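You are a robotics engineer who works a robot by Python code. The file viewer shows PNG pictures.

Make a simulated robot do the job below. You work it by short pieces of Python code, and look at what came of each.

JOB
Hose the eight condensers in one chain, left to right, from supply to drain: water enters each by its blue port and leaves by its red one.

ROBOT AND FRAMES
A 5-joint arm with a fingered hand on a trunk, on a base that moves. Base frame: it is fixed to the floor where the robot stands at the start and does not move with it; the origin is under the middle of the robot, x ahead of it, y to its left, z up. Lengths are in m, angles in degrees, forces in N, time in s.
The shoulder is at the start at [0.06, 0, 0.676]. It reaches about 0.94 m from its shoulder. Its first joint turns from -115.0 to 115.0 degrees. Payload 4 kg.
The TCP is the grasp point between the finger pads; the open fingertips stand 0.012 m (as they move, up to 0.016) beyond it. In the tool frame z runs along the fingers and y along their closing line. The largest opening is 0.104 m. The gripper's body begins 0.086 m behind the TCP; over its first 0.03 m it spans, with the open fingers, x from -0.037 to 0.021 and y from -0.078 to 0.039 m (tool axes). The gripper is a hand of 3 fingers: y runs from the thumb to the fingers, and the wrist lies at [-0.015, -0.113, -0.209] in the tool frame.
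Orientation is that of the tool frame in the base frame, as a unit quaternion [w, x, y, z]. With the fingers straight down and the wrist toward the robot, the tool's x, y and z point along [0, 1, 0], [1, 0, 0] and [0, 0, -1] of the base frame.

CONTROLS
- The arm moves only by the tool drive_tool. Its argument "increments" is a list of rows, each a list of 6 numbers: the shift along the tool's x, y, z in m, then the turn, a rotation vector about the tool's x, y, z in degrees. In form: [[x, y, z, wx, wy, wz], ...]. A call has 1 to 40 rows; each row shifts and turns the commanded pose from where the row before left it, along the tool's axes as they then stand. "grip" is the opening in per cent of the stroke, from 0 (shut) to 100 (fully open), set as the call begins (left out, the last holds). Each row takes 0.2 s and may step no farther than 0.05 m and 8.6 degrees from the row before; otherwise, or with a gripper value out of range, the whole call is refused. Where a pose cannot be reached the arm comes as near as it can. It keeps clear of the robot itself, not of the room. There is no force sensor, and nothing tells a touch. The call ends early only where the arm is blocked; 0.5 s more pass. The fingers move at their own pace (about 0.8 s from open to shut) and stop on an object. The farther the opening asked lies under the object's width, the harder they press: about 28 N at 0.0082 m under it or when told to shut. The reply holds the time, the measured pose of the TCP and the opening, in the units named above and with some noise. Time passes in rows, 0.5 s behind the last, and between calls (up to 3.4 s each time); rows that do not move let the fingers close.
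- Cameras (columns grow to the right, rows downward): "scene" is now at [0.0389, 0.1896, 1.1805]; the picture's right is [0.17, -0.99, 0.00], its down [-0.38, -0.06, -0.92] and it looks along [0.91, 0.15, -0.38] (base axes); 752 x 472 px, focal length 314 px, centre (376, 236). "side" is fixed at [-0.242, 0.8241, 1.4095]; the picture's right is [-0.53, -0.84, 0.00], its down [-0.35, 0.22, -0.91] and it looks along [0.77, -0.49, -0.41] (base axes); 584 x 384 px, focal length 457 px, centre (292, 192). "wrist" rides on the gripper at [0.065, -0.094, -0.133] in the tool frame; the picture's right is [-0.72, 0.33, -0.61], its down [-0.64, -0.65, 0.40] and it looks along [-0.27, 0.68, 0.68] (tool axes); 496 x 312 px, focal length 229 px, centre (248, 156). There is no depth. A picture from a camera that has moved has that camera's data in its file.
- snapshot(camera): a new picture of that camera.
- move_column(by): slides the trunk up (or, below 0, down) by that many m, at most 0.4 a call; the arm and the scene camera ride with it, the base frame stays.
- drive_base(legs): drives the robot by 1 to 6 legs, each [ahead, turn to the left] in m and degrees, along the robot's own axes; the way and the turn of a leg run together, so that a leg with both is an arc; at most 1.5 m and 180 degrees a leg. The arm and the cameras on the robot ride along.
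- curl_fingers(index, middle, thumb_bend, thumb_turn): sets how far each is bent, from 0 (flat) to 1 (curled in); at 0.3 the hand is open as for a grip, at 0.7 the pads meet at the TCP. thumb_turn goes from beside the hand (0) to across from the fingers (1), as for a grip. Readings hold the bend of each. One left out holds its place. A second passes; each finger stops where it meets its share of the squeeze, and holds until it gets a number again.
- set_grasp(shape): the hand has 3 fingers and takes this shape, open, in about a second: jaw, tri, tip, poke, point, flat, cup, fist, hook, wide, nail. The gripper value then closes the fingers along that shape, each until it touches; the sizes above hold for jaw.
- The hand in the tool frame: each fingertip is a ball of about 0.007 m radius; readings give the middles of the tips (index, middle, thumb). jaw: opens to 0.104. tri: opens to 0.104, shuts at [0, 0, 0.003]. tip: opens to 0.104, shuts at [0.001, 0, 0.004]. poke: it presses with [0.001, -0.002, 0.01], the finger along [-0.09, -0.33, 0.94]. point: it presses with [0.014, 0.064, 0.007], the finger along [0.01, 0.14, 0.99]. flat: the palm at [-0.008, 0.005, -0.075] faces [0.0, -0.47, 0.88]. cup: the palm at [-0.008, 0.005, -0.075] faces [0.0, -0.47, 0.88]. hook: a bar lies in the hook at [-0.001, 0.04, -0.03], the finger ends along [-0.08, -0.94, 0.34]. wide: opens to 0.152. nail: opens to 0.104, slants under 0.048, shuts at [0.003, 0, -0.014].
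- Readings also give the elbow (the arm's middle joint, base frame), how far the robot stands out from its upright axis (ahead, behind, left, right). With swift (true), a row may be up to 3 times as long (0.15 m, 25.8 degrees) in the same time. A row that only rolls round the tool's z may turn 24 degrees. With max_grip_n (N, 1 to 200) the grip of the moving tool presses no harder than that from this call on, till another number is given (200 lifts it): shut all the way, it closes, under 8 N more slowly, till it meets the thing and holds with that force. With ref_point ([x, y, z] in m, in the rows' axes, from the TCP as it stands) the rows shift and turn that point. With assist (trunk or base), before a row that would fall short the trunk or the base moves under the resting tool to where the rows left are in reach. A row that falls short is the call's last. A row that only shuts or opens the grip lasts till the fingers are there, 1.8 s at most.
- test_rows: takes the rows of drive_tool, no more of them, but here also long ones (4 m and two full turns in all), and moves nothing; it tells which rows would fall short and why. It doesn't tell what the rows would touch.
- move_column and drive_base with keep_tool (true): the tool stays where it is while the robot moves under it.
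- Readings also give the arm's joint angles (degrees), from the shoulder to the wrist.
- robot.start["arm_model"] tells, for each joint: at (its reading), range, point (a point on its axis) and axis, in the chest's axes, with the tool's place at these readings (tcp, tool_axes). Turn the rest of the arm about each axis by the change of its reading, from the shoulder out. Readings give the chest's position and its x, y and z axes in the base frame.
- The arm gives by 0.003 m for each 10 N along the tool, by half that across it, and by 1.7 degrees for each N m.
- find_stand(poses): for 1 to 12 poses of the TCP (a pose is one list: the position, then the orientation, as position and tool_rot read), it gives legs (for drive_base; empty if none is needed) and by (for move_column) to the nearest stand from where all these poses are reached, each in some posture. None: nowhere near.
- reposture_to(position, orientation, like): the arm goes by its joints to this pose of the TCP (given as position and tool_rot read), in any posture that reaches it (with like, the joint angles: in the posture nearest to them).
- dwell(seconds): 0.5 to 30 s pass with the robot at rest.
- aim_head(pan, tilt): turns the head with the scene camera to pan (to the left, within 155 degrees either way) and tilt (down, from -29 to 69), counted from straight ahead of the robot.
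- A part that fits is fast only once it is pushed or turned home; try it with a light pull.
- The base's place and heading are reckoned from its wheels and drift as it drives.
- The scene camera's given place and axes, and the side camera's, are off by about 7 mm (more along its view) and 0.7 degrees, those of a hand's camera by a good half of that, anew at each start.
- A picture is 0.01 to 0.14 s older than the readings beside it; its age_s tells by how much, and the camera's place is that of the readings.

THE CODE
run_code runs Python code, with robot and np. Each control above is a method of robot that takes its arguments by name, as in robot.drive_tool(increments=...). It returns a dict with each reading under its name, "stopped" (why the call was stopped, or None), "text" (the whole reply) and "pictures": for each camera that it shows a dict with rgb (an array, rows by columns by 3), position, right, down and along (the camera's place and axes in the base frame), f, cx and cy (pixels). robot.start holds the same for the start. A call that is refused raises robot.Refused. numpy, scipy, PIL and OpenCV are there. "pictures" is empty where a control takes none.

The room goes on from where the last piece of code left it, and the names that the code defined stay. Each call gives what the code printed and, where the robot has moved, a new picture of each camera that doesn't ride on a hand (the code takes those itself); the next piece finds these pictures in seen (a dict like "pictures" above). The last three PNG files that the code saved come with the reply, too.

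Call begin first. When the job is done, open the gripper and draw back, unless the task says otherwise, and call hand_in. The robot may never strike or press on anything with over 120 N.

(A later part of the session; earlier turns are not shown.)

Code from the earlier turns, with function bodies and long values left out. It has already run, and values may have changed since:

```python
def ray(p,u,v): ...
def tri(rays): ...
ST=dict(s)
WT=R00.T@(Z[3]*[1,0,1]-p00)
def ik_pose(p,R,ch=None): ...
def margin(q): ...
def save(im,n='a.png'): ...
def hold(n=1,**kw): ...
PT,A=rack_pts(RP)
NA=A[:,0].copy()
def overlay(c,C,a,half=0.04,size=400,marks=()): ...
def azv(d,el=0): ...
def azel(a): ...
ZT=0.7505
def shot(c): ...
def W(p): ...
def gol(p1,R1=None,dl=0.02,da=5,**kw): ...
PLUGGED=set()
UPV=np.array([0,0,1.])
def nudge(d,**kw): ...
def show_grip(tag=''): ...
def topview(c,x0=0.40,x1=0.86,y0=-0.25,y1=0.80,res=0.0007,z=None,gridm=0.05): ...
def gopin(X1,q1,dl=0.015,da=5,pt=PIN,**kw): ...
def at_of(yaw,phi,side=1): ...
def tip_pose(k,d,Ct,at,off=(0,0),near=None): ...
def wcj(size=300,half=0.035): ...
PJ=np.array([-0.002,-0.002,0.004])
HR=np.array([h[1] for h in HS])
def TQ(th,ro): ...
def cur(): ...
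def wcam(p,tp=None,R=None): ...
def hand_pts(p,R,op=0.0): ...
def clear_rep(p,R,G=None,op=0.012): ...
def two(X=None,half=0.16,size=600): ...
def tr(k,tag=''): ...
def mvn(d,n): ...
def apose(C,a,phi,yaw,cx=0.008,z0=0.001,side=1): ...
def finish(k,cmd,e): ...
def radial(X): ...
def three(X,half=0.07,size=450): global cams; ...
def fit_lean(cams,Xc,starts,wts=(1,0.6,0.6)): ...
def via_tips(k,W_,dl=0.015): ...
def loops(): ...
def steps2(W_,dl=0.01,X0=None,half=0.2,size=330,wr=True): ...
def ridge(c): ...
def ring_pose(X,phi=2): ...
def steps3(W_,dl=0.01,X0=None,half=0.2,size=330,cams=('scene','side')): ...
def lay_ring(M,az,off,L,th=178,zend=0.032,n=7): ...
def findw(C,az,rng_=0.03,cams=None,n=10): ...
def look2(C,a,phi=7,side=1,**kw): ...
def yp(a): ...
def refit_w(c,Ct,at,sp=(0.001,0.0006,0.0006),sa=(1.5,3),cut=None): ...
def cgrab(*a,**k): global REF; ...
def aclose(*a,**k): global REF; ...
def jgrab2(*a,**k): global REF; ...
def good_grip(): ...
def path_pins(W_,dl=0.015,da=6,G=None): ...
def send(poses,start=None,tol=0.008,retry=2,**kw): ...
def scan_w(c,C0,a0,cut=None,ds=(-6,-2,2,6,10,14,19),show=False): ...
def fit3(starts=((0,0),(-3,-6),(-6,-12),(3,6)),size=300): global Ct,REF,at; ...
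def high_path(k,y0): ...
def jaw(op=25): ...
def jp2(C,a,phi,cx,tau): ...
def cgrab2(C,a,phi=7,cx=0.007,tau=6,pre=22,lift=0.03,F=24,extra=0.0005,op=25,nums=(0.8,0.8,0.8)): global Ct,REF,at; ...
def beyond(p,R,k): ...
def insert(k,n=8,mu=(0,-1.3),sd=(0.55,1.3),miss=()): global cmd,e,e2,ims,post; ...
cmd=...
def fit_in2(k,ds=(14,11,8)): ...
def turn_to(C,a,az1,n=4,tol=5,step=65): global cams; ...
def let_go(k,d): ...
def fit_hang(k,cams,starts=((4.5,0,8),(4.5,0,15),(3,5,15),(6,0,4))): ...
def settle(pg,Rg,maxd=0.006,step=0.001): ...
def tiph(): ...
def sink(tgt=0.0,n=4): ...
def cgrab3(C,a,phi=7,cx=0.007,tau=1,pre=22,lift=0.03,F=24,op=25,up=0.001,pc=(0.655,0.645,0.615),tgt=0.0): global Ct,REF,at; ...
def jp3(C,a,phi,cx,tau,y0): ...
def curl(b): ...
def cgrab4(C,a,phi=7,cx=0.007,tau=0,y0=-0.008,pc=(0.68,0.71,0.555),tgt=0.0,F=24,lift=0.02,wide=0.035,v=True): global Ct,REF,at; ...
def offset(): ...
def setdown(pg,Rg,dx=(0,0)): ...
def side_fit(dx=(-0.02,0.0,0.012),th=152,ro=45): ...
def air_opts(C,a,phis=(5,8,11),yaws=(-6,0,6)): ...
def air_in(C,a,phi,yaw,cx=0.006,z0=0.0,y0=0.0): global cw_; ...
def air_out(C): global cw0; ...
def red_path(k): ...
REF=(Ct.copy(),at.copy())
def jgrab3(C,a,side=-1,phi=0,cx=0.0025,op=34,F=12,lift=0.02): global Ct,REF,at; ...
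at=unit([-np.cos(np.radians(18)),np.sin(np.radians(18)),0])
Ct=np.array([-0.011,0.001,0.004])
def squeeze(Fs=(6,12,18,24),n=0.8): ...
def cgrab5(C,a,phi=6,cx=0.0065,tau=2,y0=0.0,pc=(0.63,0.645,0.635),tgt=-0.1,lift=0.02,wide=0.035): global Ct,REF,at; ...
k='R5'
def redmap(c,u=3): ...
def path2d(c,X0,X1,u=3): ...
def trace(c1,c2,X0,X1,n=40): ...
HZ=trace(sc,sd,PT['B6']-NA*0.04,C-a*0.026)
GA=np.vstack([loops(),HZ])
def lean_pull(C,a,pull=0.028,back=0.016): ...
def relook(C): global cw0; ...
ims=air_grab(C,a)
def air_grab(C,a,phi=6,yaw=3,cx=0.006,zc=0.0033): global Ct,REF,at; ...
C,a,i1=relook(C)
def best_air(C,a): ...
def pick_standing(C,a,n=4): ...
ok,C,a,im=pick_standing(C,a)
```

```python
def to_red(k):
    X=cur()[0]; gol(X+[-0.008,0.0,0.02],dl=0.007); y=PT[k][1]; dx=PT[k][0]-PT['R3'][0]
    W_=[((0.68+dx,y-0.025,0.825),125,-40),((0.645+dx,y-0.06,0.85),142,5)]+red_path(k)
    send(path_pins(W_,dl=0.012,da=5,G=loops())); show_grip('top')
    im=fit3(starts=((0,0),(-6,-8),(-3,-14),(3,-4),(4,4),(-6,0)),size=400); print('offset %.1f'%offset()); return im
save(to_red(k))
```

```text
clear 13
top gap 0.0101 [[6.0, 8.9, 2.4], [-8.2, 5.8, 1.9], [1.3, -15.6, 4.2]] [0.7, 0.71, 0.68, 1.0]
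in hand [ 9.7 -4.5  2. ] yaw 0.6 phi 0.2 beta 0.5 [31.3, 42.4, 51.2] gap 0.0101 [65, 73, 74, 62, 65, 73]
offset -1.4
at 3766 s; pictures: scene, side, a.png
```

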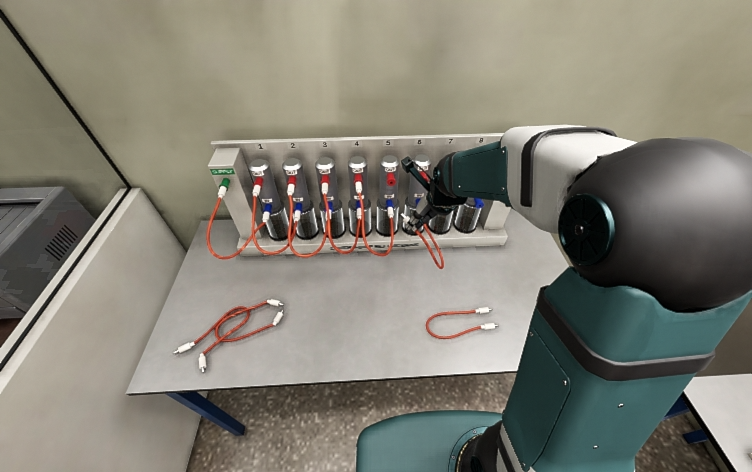

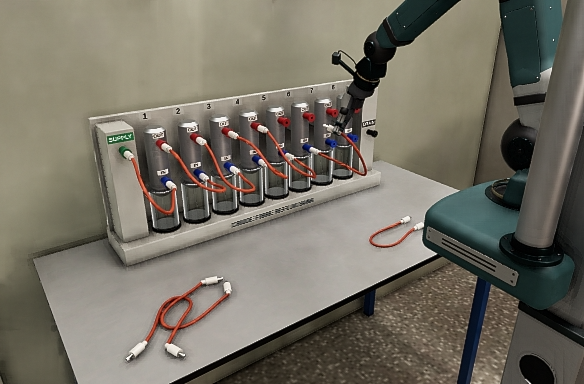

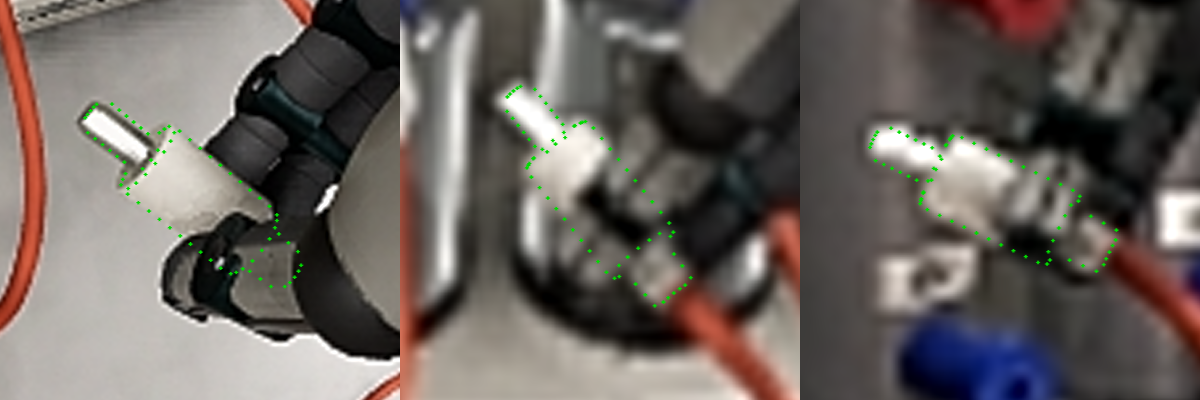

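```python
at=at_of(-1.2,1.2); Ct=np.array([0.0098,-0.0046,0.0022]); REF=(Ct.copy(),at.copy())
i0=overlay(wcam(shot('wrist')),Ct,at,0.04,300)
via_tips(k,[(0.05,-0.005,0.004),(0.014,0,0)]); show_grip('at port')
done,im=insert(k,n=6,mu=(0,-0.5),sd=(0.7,1.2))
save(np.hstack([i0,im]))
```

```text
at port gap 0.0101 [[6.0, 8.9, 2.4], [-8.2, 5.8, 1.9], [1.3, -15.6, 4.2]] [0.7, 0.71, 0.68, 1.0]
peck (np.float64(0.0), np.float64(-0.6)) from [-2.7 -0.1 -0.4] rigid [ 2. -0. -1.] seen [ 1.9 -0.1 -0.9] [-0.1  0.8] 48.7 0.0101
entered True
start rigid [ 2.  0. -1.] seen [ 2.  -0.1 -0.9] [-0.1  0.9] 47.5 0.0101
cmd 4.3 rigid [ 3.3 -0.8 -1.1] seen [ 3.1 -0.9 -0.9] [-0.3  0.8] 41.6 0.0101
cmd 6.8 rigid [ 5.3 -0.8 -0. ] seen [ 4.9 -0.4 -0.4] [ 0.5 -0.4] 48.7 0.0102
cmd 9.3 rigid [ 7.2 -0.7  0.3] seen [ 6.9 -0.5 -0.2] [ 0.5 -0.6] 41.3 0.0102
cmd 11.3 rigid [ 8.6 -0.7  0.1] seen [ 8.  -0.5 -0.1] [ 0.4 -0.3] 39.1 0.0102
cmd 13.3 rigid [ 9.5 -1.1 -0.3] seen [ 8.6 -0.6 -0.6] [ 0.7 -0.7] 39.3 0.0102
cmd 15.3 rigid [10.1 -0.9 -0.5] seen [ 8.9 -0.6 -0.7] [ 0.6 -0.8] 40.3 0.0102
cmd 17.3 rigid [13.4 -1.  -0.2] seen [12.8 -0.5 -1.2] [ 1.  -1.9] 26.5 0.0102
cmd 19.3 rigid [14.2 -1.  -0.6] seen [13.6 -0.5 -1.8] [ 1.1 -2.1] 23.8 0.0102
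relaxed rigid [13.4 -1.1 -0.1] seen [12.8 -0.6 -1.3] [ 1.  -1.9] 25.7 0.0101
pull rigid [13.  -0.8  0. ] seen [12.5 -0.6 -0.7] [ 0.5 -1. ] 27.9 0.01
R5 tip [13.8  0.2  0.4] ang [2.  1.4] [37.9]
seat 13.777201472115799
at 3783 s; pictures: scene, side, a.png
```

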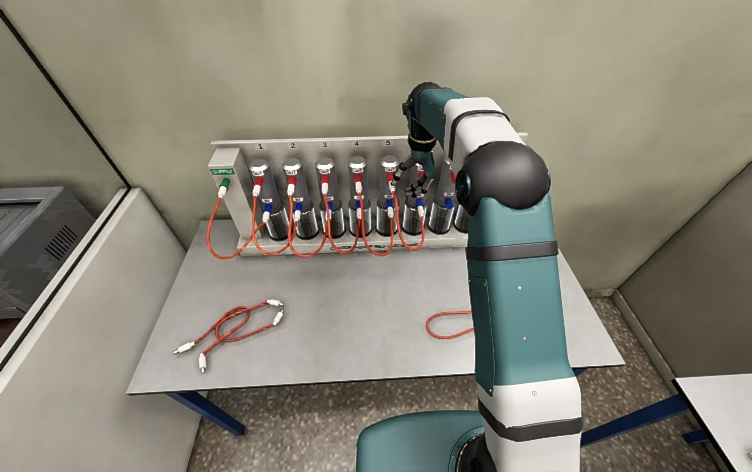

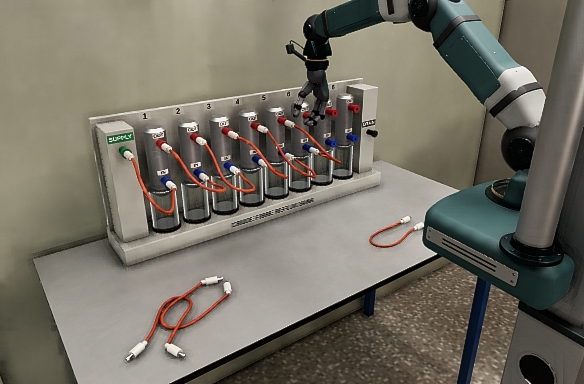

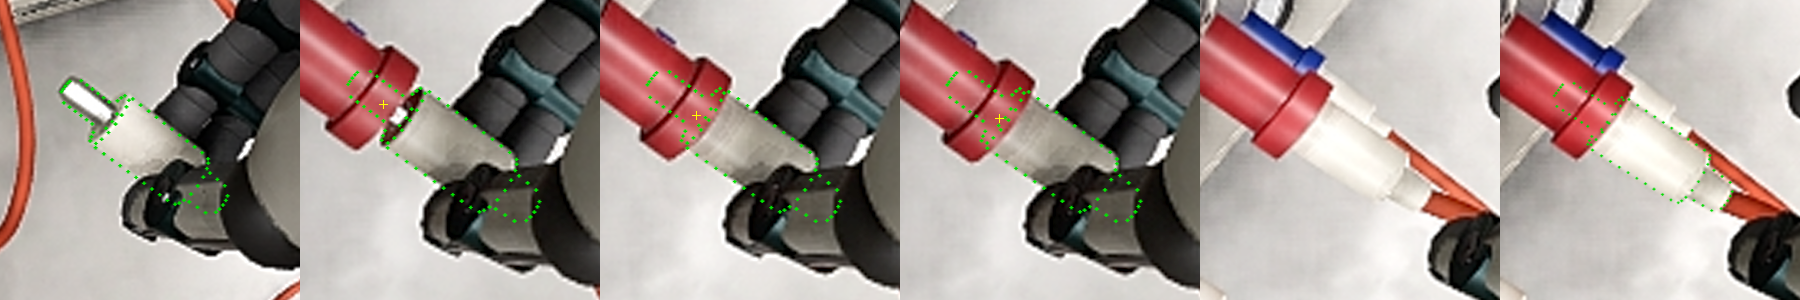

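```python
k='B7'; print(PLUGGED)
mvn([-20,-5,40],4)
gopin([0.68,0.04,1.13],TQ(160,50),pt=PJ,dl=0.03,da=7)
gopin([0.60,-0.12,1.02],TQ(165,20),pt=PJ,dl=0.03,da=7)
gopin([0.60,-0.19,0.85],TQ(150,3),pt=PJ,dl=0.03,da=7); hold(1)
cams=[W(shot('wrist')),W(shot('side')),W(shot('scene'))]
save(np.hstack([topview(c,0.48,0.72,-0.22,0.08,0.0006) for c in cams]))
C1,a1,s=findw((0.61,-0.135),-90,0.02,cams[:1]); C2,a2,s=findw((0.565,-0.135),-92,0.015,cams[:1])
for Cx,ax in ((C1,a1),(C2,a2)):
    for phi in (4,6,8):
        d,pg,Rg,qg=jp3(Cx,ax,phi,0.0065,2,0); print(phi,'yaw off %.0f'%d,qg.round(0),round(margin(qg)),clear_rep(pg,Rg,loops()),(pg+Rg@WT).round(3))
```

```text
{'B3', 'R4', 'B2', 'B5', 'R1', 'S', 'B1', 'R3', 'B6', 'B4', 'R2', 'R5'}
found [ 0.625  -0.1283  0.7585] az -82.0 [72.8]
found [ 0.5739 -0.1333  0.7585] az -83.4 [75.5]
4 yaw off -29 [  17.   69.   75.   75. -174.] -2 table -1 rack 79 hose 139 [ 0.747 -0.137  0.965]
6 yaw off -31 [  17.   69.   75.   76. -171.] 1 table -1 rack 77 hose 137 [ 0.75  -0.136  0.965]
8 yaw off -34 [  16.   70.   74.   76. -167.] 5 table -1 rack 74 hose 136 [ 0.752 -0.134  0.964]
4 yaw off -30 [  20.   64.   88.   68. -174.] -2 table -1 rack 131 hose 152 [ 0.696 -0.148  0.965]
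6 yaw off -33 [  19.   64.   87.   68. -171.] 1 table -1 rack 129 hose 150 [ 0.698 -0.146  0.965]
8 yaw off -35 [  19.   64.   87.   69. -167.] 5 table -1 rack 126 hose 148 [ 0.701 -0.145  0.964]
at 3790 s; pictures: scene, side, a.png
```

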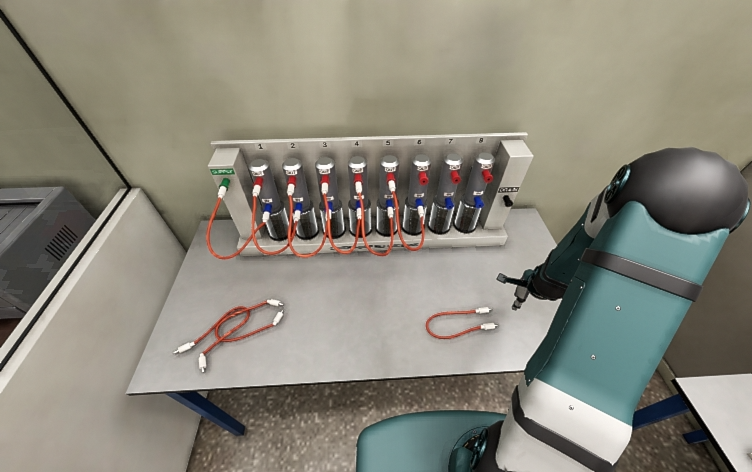

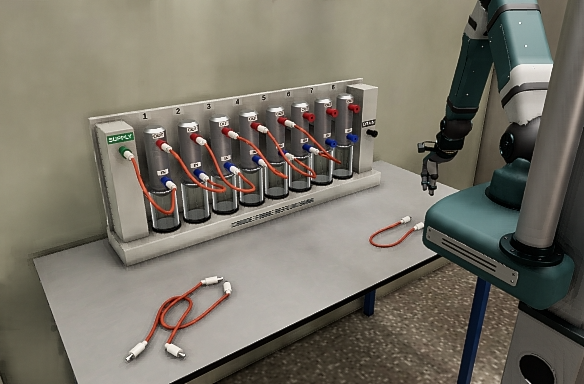

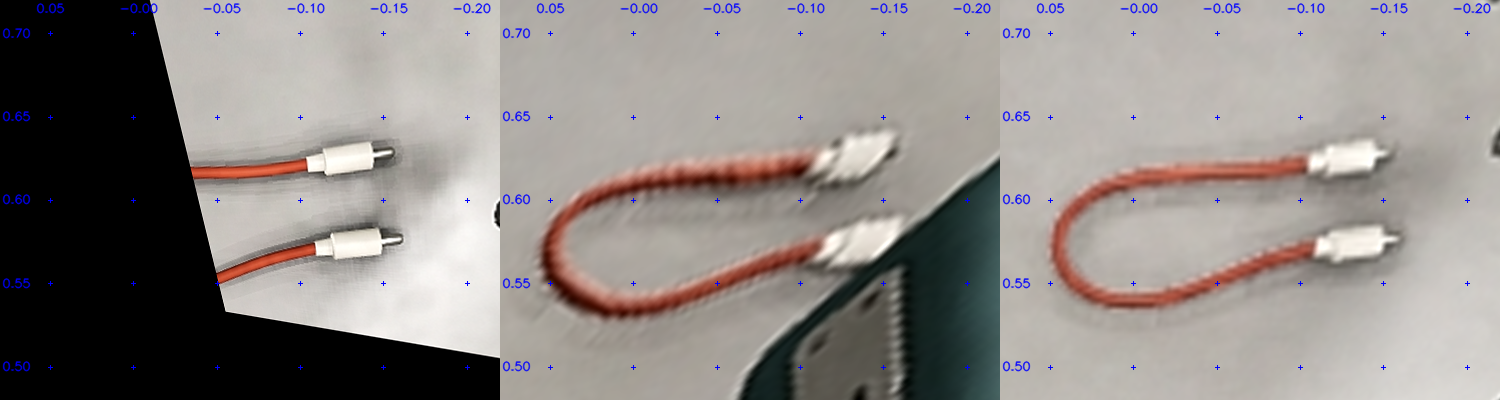

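```python
C,a=turn_to(C2,a2,-113,n=2,tol=9)
d,pg,Rg,qg=jp3(C,a,6.5,0.0065,2,0); print('yaw off %.0f'%d,qg.round(0))
X=pg+Rg@PJ
W_=[(X+[0,0,0.09],165,0),(X+[0,0,0.10],190,-100),(X+[0,0.012,0.035],qg[1:4].sum(),-168)]
send(path_pins(W_,dl=0.02,da=8,G=loops())); hold(1)
cw=W(shot('wrist')); C,a,s=findw(C,azel(a)[0],0.005,[cw]); print(jp3(C,a,6.5,0.0065,2,0)[::3])
save(np.hstack([overlay(cw,C,a,0.06,400),two(C,0.15,400)]))
```

```text
found [ 0.5548 -0.1346  0.7585] az -93.1 [73.8, 31.0, 59.2]
found [ 0.5427 -0.1342  0.7585] az -98.2 [75.5, 21.0, 60.3]
yaw off -20 [  21.   62.   94.   64. -170.]
clear 138
found [ 0.5435 -0.1349  0.7585] az -98.0 [62.1]
(-20.20840523610246, array([  20.9719,   61.6331,   93.7189,   64.1024, -169.753 ]))
at 3821 s; pictures: scene, side, a.png
```

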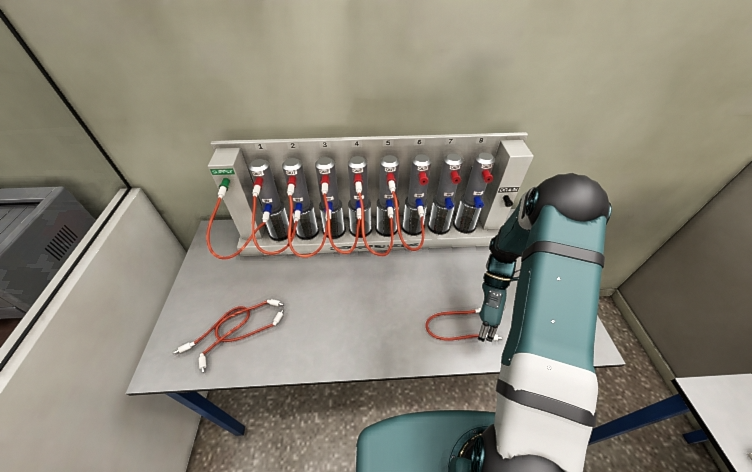

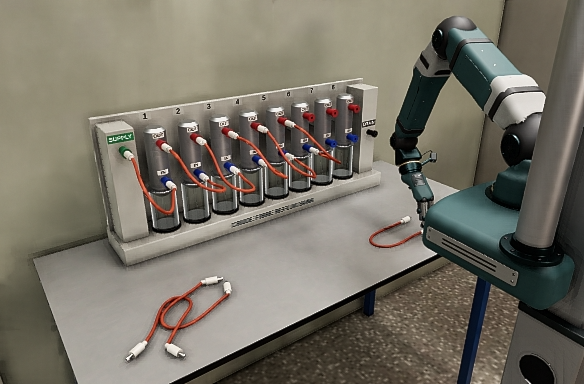

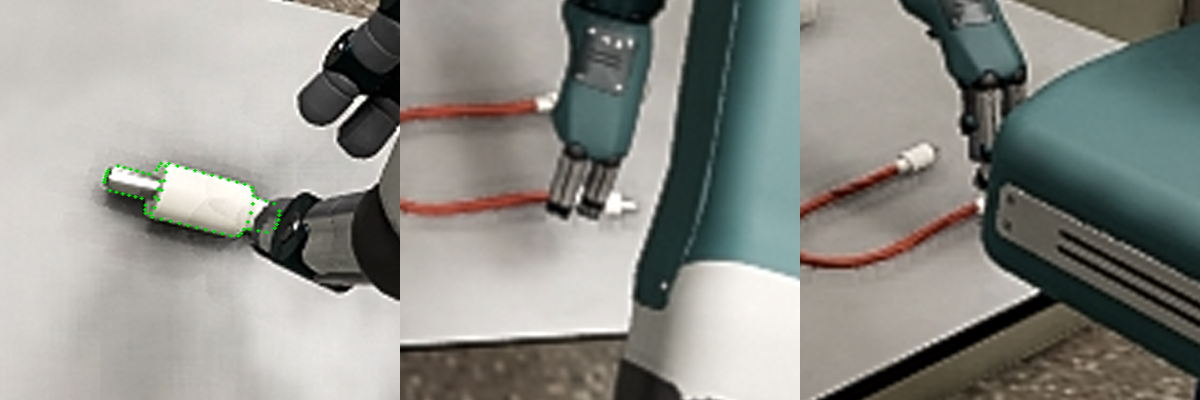

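```python
pg,Rg,ims=cgrab5(C,a,phi=6.5,cx=0.0065,pc=(0.63,0.65,0.635))
save(np.hstack(ims))
```

```text
yaw off -20 [  21.   62.   94.   64. -170.] table -1 rack 158 hose 158
sunk [3.8 1.4 2.3] 2
F24 gap 0.0092 [[4.6, 6.8, 0.9], [-7.3, 7.3, -1.1], [2.4, -16.7, 3.9]] [0.71, 0.71, 0.69, 1.0]
up gap 0.0095 [[6.2, 3.7, -0.4], [-8.0, 4.0, -1.2], [1.4, -19.9, 4.5]] [0.72, 0.72, 0.7, 1.0]
in hand [ 7.6 -8.2  4.9] yaw -3.7 phi 14.1 beta 8.9 [39.2, 20.7, 6.9] gap 0.0095 [51, 47, 46]
offset 1.9
at 3835 s; pictures: scene, side, a.png
```

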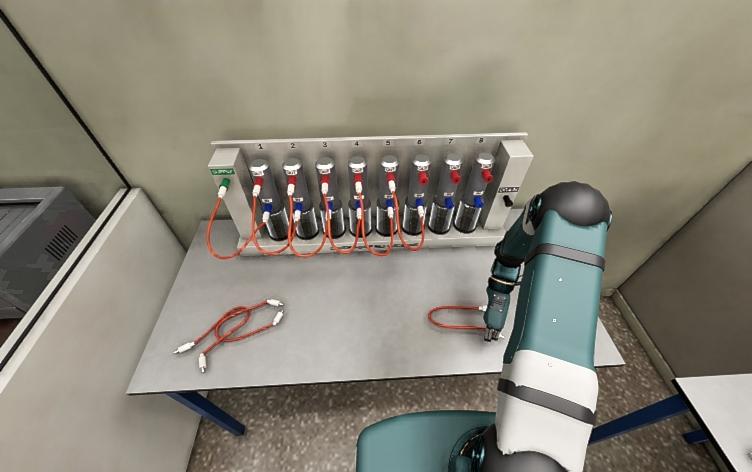

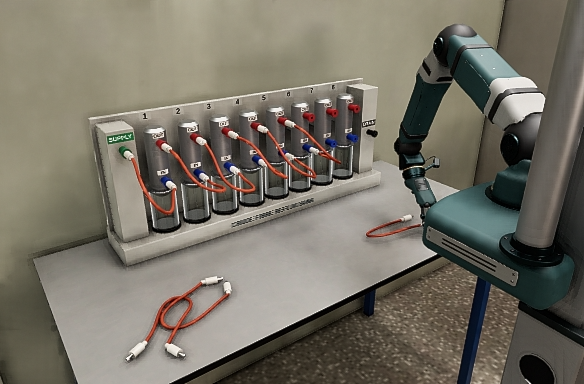

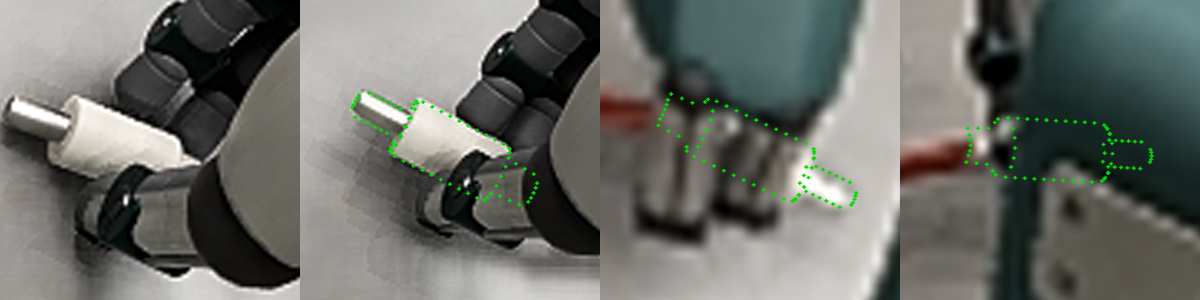

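```python
W_=[((0.55,-0.13,0.86),205,-168),((0.56,-0.125,1.0),188,-160),((0.58,-0.11,1.07),172,-60),((0.61,-0.08,1.09),155,25),((0.70,-0.037,1.09),126,68),((0.775,-0.037,1.06),115,72)]
P=path_pins(W_,G=loops())
im=steps2(W_,dl=0.012,X0=(0.68,-0.04,0.92),half=0.24,size=320,wr=False)
im1=fit3(size=330,starts=((0,0),(-3,-6),(3,-8),(3,3))); print('offset %.1f'%offset())
save(im,'a.png'); save(im1,'b.png')
```

```text
clear 136
[ 0.55 -0.13  0.86] gap 0.0095 [[4.0, -0.0], [4.0, -1.0], [-20.0, 4.0]]
[ 0.56  -0.125  1.   ] gap 0.0094 [[4.0, -0.0], [4.0, -1.0], [-20.0, 4.0]]
[ 0.58 -0.11  1.07] gap 0.0094 [[4.0, -0.0], [4.0, -1.0], [-20.0, 4.0]]
[ 0.61 -0.08  1.09] gap 0.0093 [[4.0, -0.0], [4.0, -1.0], [-20.0, 4.0]]
[ 0.7   -0.037  1.09 ] gap 0.0094 [[4.0, -0.0], [4.0, -1.0], [-20.0, 4.0]]
[ 0.775 -0.037  1.06 ] gap 0.0094 [[4.0, -0.0], [4.0, -1.0], [-20.0, 4.0]]
in hand [ 8.1 -9.   3.9] yaw -3.7 phi 7.4 beta 3.7 [47.9, 49.9, 52.6] gap 0.0094 [84, 85, 85, 83]
offset 1.2
at 3857 s; pictures: scene, side, a.png, b.png
```

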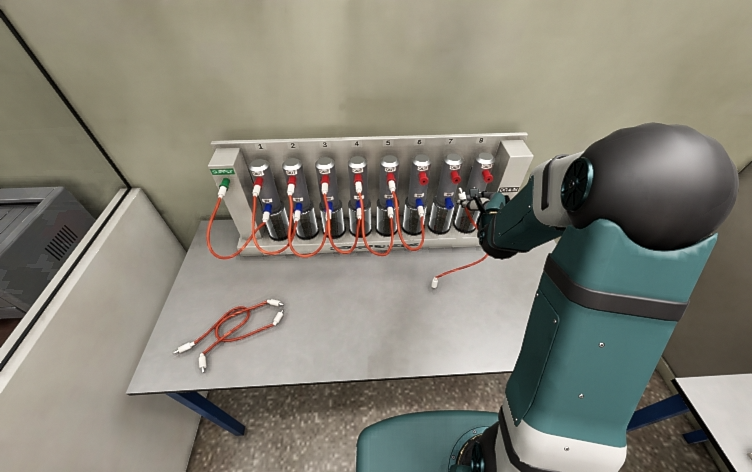

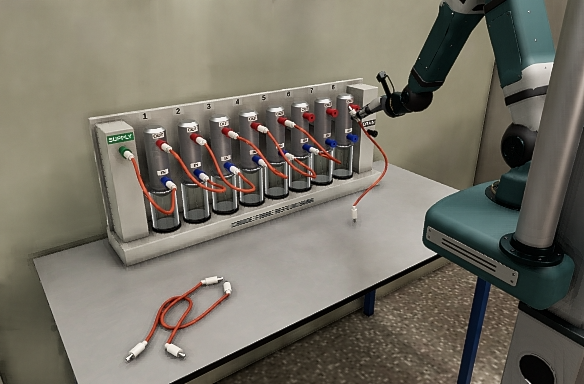

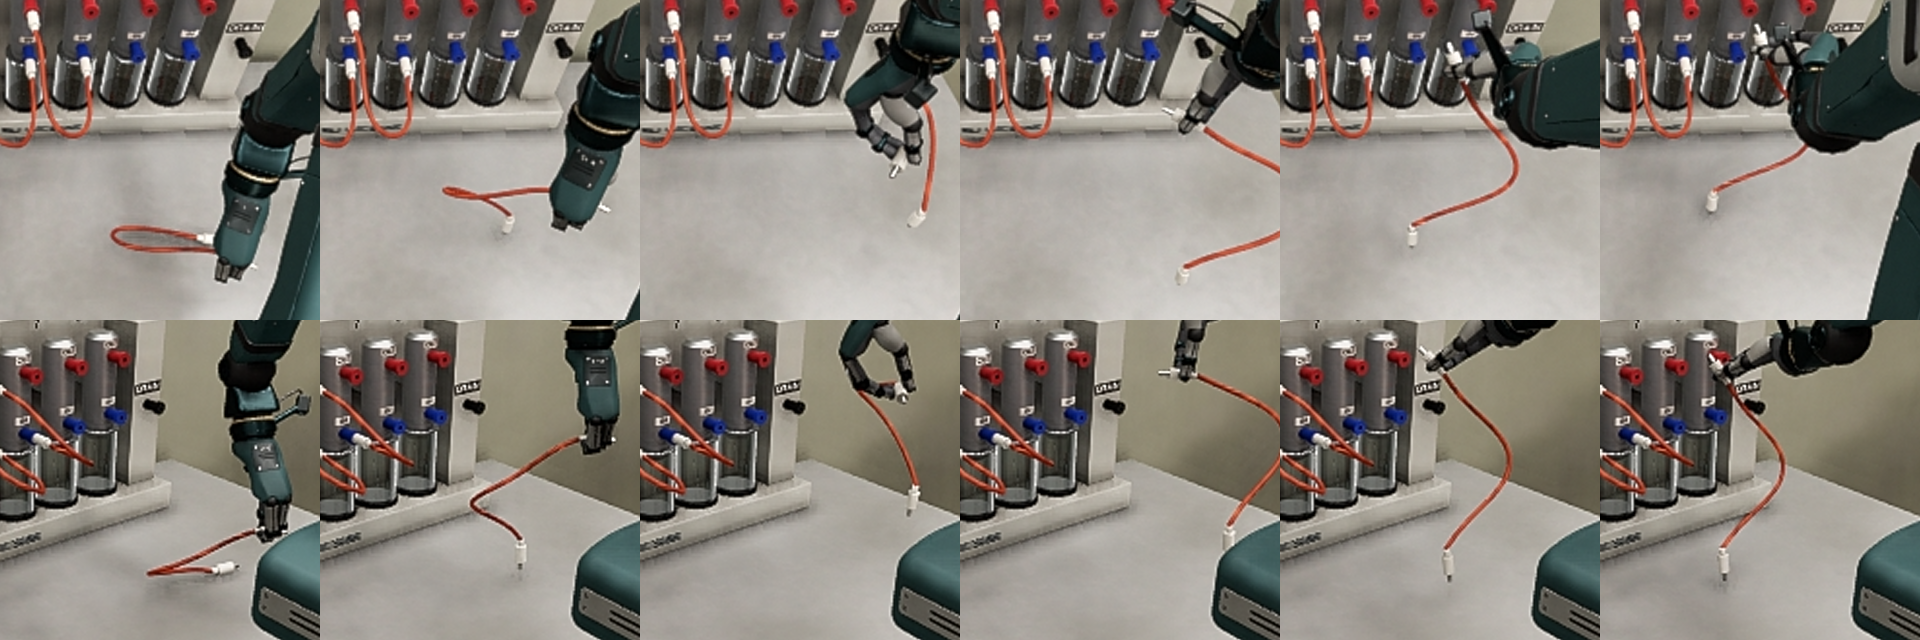

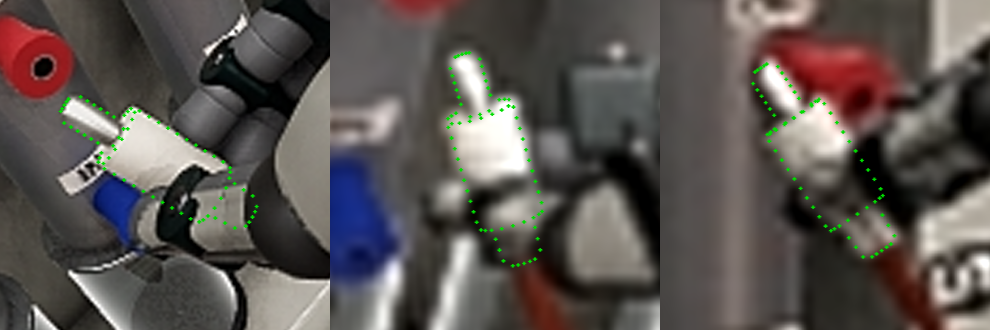

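```python
o=tip_pose(k,-0.015,Ct,at,near=np.array([-10,30,70,70,95])); print(o[2].round(0),round(o[3])); beyond(o[0],o[1],k)
via_tips(k,[(0.03,0.025,0.07),(0.018,0.025,0.04),(0.016,0.012,0.012),(0.013,0,0)]); show_grip()
done,im=insert(k,n=7,mu=(0.1,-0.5),sd=(0.7,1.3))
save(im)
```

```text
[10. 52. 66. 58. 85.] 23
66 [ 36. -17. 175.] r 18
67 [ 35. -21. 185.] r 18
68 [ 26. -18. 173.] r 6
69 [ 15. -22. 169.] r 6
70 [  5. -26. 166.] r 6
71 [ -6. -31. 163.] r 6
 gap 0.0094 [[6.2, 3.7, -0.4], [-8.8, 3.4, -1.8], [1.4, -19.9, 4.5]] [0.72, 0.73, 0.7, 1.0]
peck (np.float64(0.0), np.float64(-0.6)) from [-4.3 -0.2  0.8] rigid [ 0.7 -0.5 -1.4] seen [ 1.1 -0.1 -1.4] [-0.7  2.3] 12.3 0.0094
peck (np.float64(0.2), np.float64(-1.2)) from [-1.9  0.1 -1.2] rigid [ 1.7 -0.4 -0.6] seen [ 2.2  0.6 -3. ] [ 0.9 -1.7] 15.7 0.0093
entered True
start rigid [ 1.7 -0.4 -0.6] seen [ 2.1  0.3 -2.5] [ 0.5 -0.9] 15.9 0.0093
cmd 4.3 rigid [ 3.3 -0.3 -0.6] seen [ 3.4 -0.  -1. ] [-0.4  1.7] 19.8 0.0093
cmd 6.8 rigid [ 5.  -0.3  0.1] seen [ 5.  -0.4 -0. ] [-0.7  2.1] 20.6 0.0093
cmd 9.3 rigid [ 6.9  0.3 -0.1] seen [ 6.7  0.1 -0. ] [-0.5  2.3] 23.1 0.0093
cmd 11.3 rigid [ 7.7 -0.  -0.2] seen [ 7.3 -0.2  0.5] [-1.   3.3] 21.1 0.0093
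cmd 13.3 rigid [ 8.2 -0.5 -0.6] seen [ 7.7 -0.5  0.2] [-1.2  3.3] 22.7 0.0093
cmd 15.3 rigid [ 9.6 -0.7 -0.2] seen [ 9.1 -0.5  0.6] [-1.2  3.2] 23.2 0.0093
cmd 17.3 rigid [ 9.7 -0.9 -0.3] seen [ 9.3 -0.5  0.5] [-1.1  3.1] 22.8 0.0092
at 3875 s; pictures: scene, side, a.png
```

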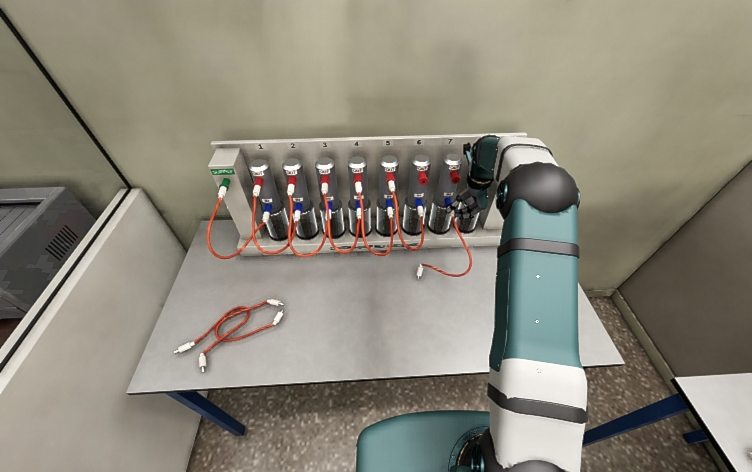

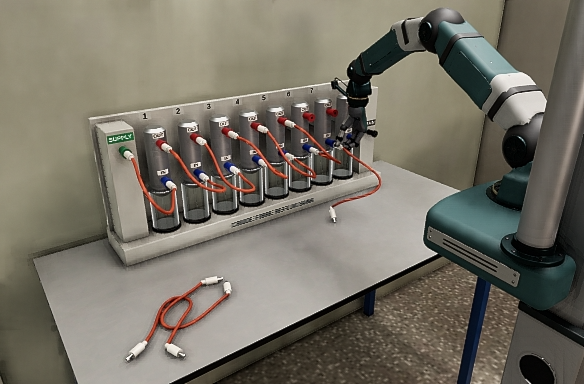

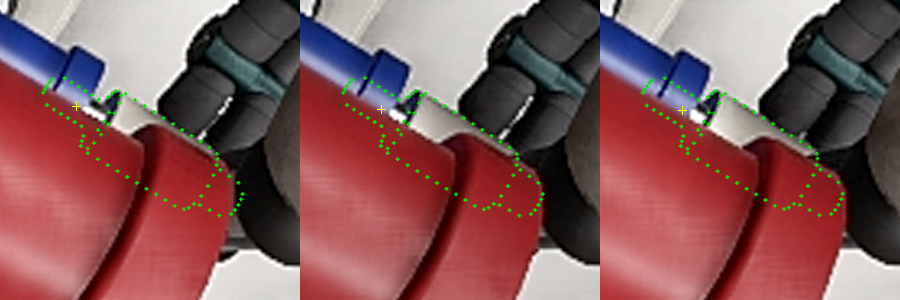

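```python
ims=[]
mvn([-2,0.3,1.0],2); cmd-=2; e,e2=tr(k,'up')
for i in range(3):
    mvn([1.7,0,0],2); cmd+=1.7; e,e2=tr(k,'cmd %.1f'%cmd); show_grip()
    if e[0]>12.3 or cmd-e[0]>9: break
save(np.hstack(ims+[two(PT[k]+UPV*0.04,0.09,300)]))
```

```text
up rigid [ 9.7 -0.4  0.4] seen [ 9.7 -0.6  0.9] [-1.3  2.8] 21.3 0.0092
cmd 17.0 rigid [ 9.9 -0.4  0.2] seen [ 9.8 -0.6  0.8] [-1.3  2.8] 20.1 0.0092
 gap 0.0092 [[6.1, 2.8, 0.1], [-8.1, 2.7, -3.3], [0.2, -20.9, 4.6]] [0.72, 0.73, 0.7, 1.0]
cmd 18.7 rigid [13.8 -0.1  1. ] seen [13.9  0.   0.8] [-0.8  1.8] 14.2 0.0092
 gap 0.0092 [[5.7, 4.0, 0.2], [-8.4, 2.5, -1.9], [0.7, -20.0, 5.3]] [0.72, 0.73, 0.7, 1.0]
at 3877 s; pictures: scene, side, a.png
```

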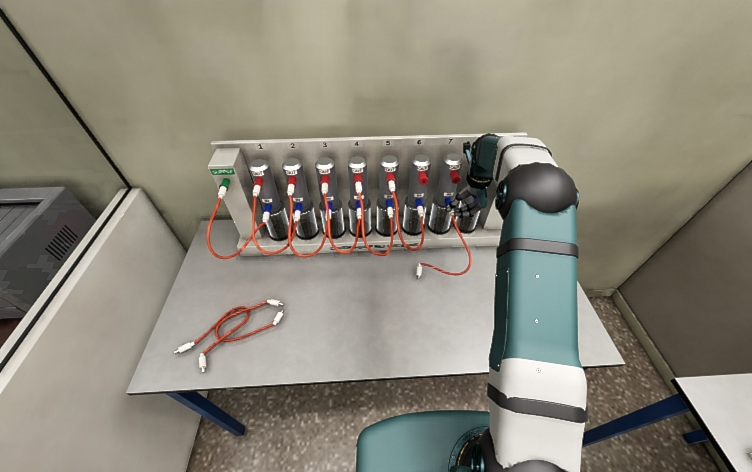

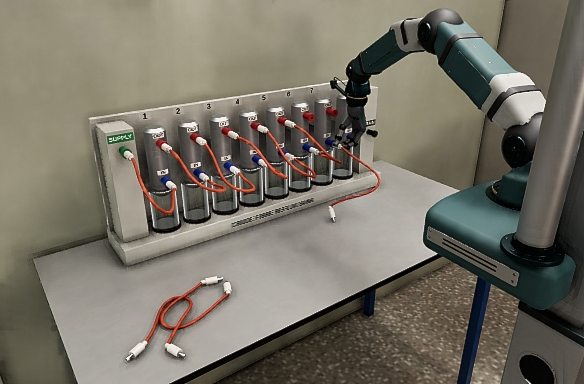

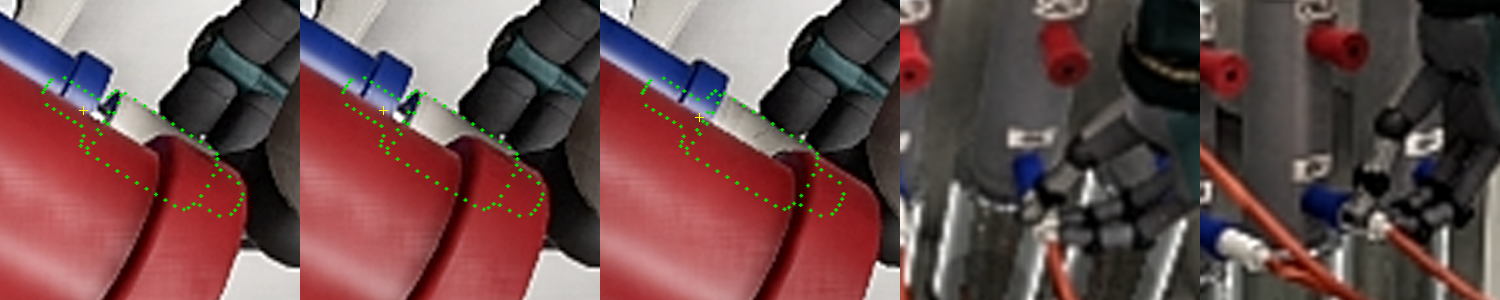

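```python
dep,im2=finish(k,cmd,e); print(dep)
if dep>13.2: PLUGGED.add(k)
save(im2,'b.png')
def to_partner(kb,X0):
    """from the blue port round to a side view of the standing partner"""
    global HZ,GA
    y=PT[kb][1]; mvn([-20,-10,45],4)
    gopin([0.69,y-0.08,1.05],TQ(152,45),pt=PJ,dl=0.025,da=7)
    gopin([0.60,y-0.05,1.02],TQ(160,15),pt=PJ,dl=0.025,da=7)
    sc=W(shot('scene')); sd=W(shot('side'))
    C,a,s=fit_lean([sc,sd],np.array(X0),[(180,-75),(90,-75),(-60,-80),(140,-60)],wts=(1,1))
    HZ=trace(sc,sd,PT[kb]-NA*0.04,C-a*0.026); GA=np.vstack([loops(),HZ])
    im=np.hstack([overlay(c,np.array([0.75,y+0.04,0.86]),None,0.15,400,marks=list(HZ)+[C]) for c in (sc,sd)]+[np.vstack([overlay(c,C,a,0.04,200) for c in (sc,sd)])])
    return C,a,im
sc=W(shot('scene')); sd=W(shot('side'))
X0,er=tri([ray(sc,419.5,271),ray(sd,333,213)]); print(X0,er)
C,a,im=to_partner('B7',X0); save(im)
```

```text
relaxed rigid [13.5  0.2  1.3] seen [14.1  0.1  1.3] [-1.   2.6] 14.2 0.0093
pull rigid [12.9  0.3  1.5] seen [13.7  0.   1.6] [-1.2  3. ] 14.7 0.0093
B7 tip [14.7  0.4  0.1] ang [0.8 0.2] [29.7]
14.710414033551757
[0.7529 0.053  0.7776] [0.0009, 0.0009]
[0.7549 0.0536 0.7772] [-127.   -75.5] [42.2, 45.3]
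[0.7535 0.0538 0.7781] [-109.7  -79.7] [45.6, 40.7]
[0.7541 0.0536 0.7775] [-105.8  -77.4] [44.7, 42.6]
[0.7551 0.0533 0.7745] [171.8 -51.5] [45.1, 42.7]
at 3889 s; pictures: scene, side, b.png, a.png
```

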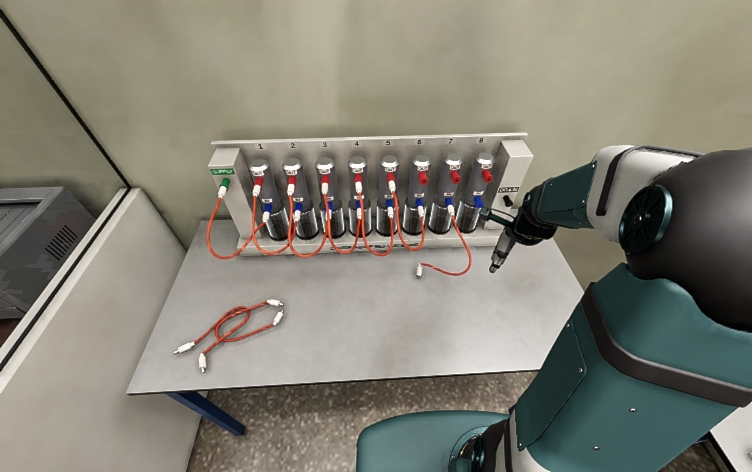

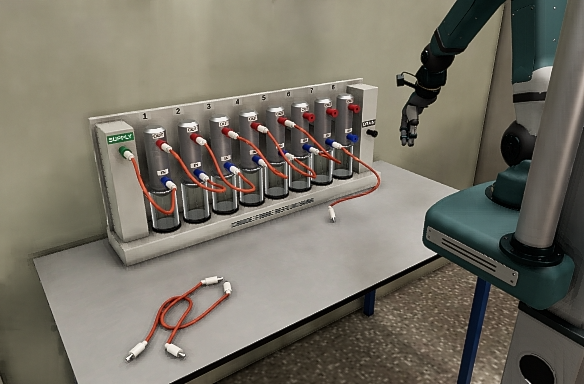

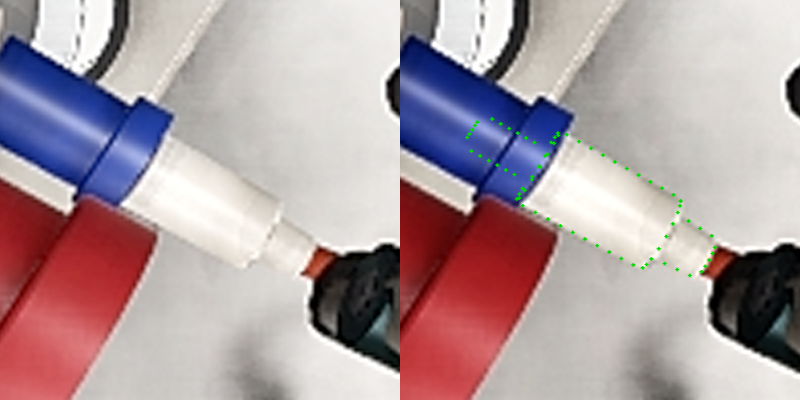

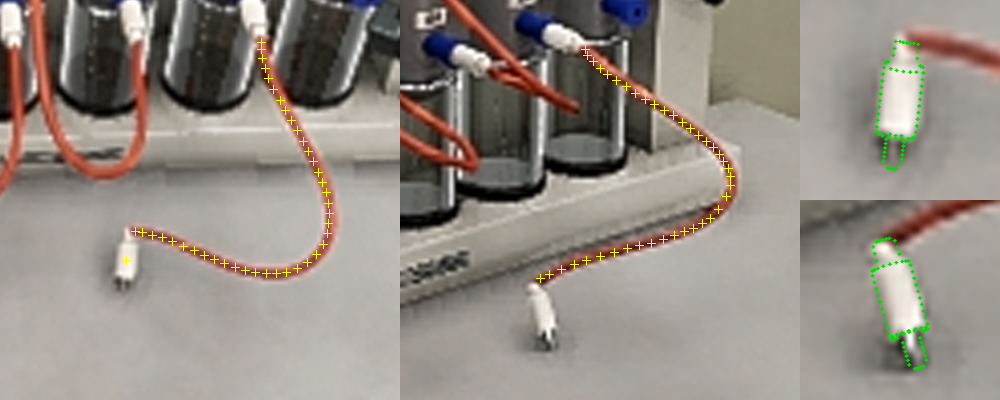

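```python
import inspect
k='R6'
print(C,a,cur())
```

```text
[0.7551 0.0533 0.7745] [-0.6167  0.089  -0.7821] (array([ 0.6026, -0.0831,  1.0218]), array([[ 0.5206,  0.8261, -0.2156],
       [ 0.8494, -0.4755,  0.229 ],
       [ 0.0867, -0.3024, -0.9492]]))
at 3889 s; pictures: none, as the robot has not moved
```

```python
P=path_pins([((0.57,-0.01,0.99),160,10),((0.585,0.08,0.90),150,-15),((0.62,0.11,0.84),132,-40),((0.68,0.105,0.82),120,-55)],dl=0.025,da=7,G=GA)
print(len(P))
for p,R in P[::2]: print(p.round(3),ik_pose(p,R)[0].round(0),clear_rep(p,R,GA))
```

```text
clear 25
18
[ 0.595 -0.065  1.015] [ 16.   7. 129.  24.  14.] table 246 rack 211 hose 139
[ 0.581 -0.028  1.   ] [ 11.   6. 133.  21.  11.] table 232 rack 220 hose 113
[0.576 0.006 0.978] [  6.   7. 137.  14.   6.] table 211 rack 221 hose 76
[0.58  0.037 0.948] [  0.  12. 139.   4.  -3.] table 183 rack 219 hose 35
[0.584 0.068 0.918] [ -5.  17. 140.  -6. -11.] table 153 rack 216 hose 16
[0.593 0.089 0.891] [ -9.  23. 141. -18. -20.] table 127 rack 213 hose 22
[0.606 0.102 0.867] [-11.  30. 142. -33. -30.] table 103 rack 207 hose 35
[0.619 0.114 0.843] [-13.  39. 141. -48. -40.] table 79 rack 204 hose 49
[0.658 0.111 0.829] [-13.  47. 136. -60. -50.] table 65 rack 173 hose 54
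at 3889 s; pictures: none, as the robot has not moved
```

```python
send(P)
im=three(C)
C,a,s=fit_lean(cams,np.array([C[0],C[1],0.777]),[(180,-75),(170,-55),(130,-70),(-130,-75)],wts=(1,0.5,0.5))
print(C,azel(a),s)
save(np.vstack([im,np.hstack([overlay(c,C,a,0.05,450) for c in cams])]))
```

```text
[0.755  0.0527 0.7769] [177.3 -68.5] [43.0, 20.8, -1.3]
[0.7556 0.0526 0.7764] [175.5 -63.4] [42.6, 20.9, -1.6]
[0.7543 0.053  0.777 ] [173.8 -67.1] [44.5, 20.3, -1.4]
[0.7549 0.0528 0.777 ] [177.9 -68.7] [42.7, 20.8, -1.3]
[0.7543 0.053  0.777 ] [173.8 -67.1] [44.5, 20.3, -1.4]
at 3893 s; pictures: scene, side, a.png
```

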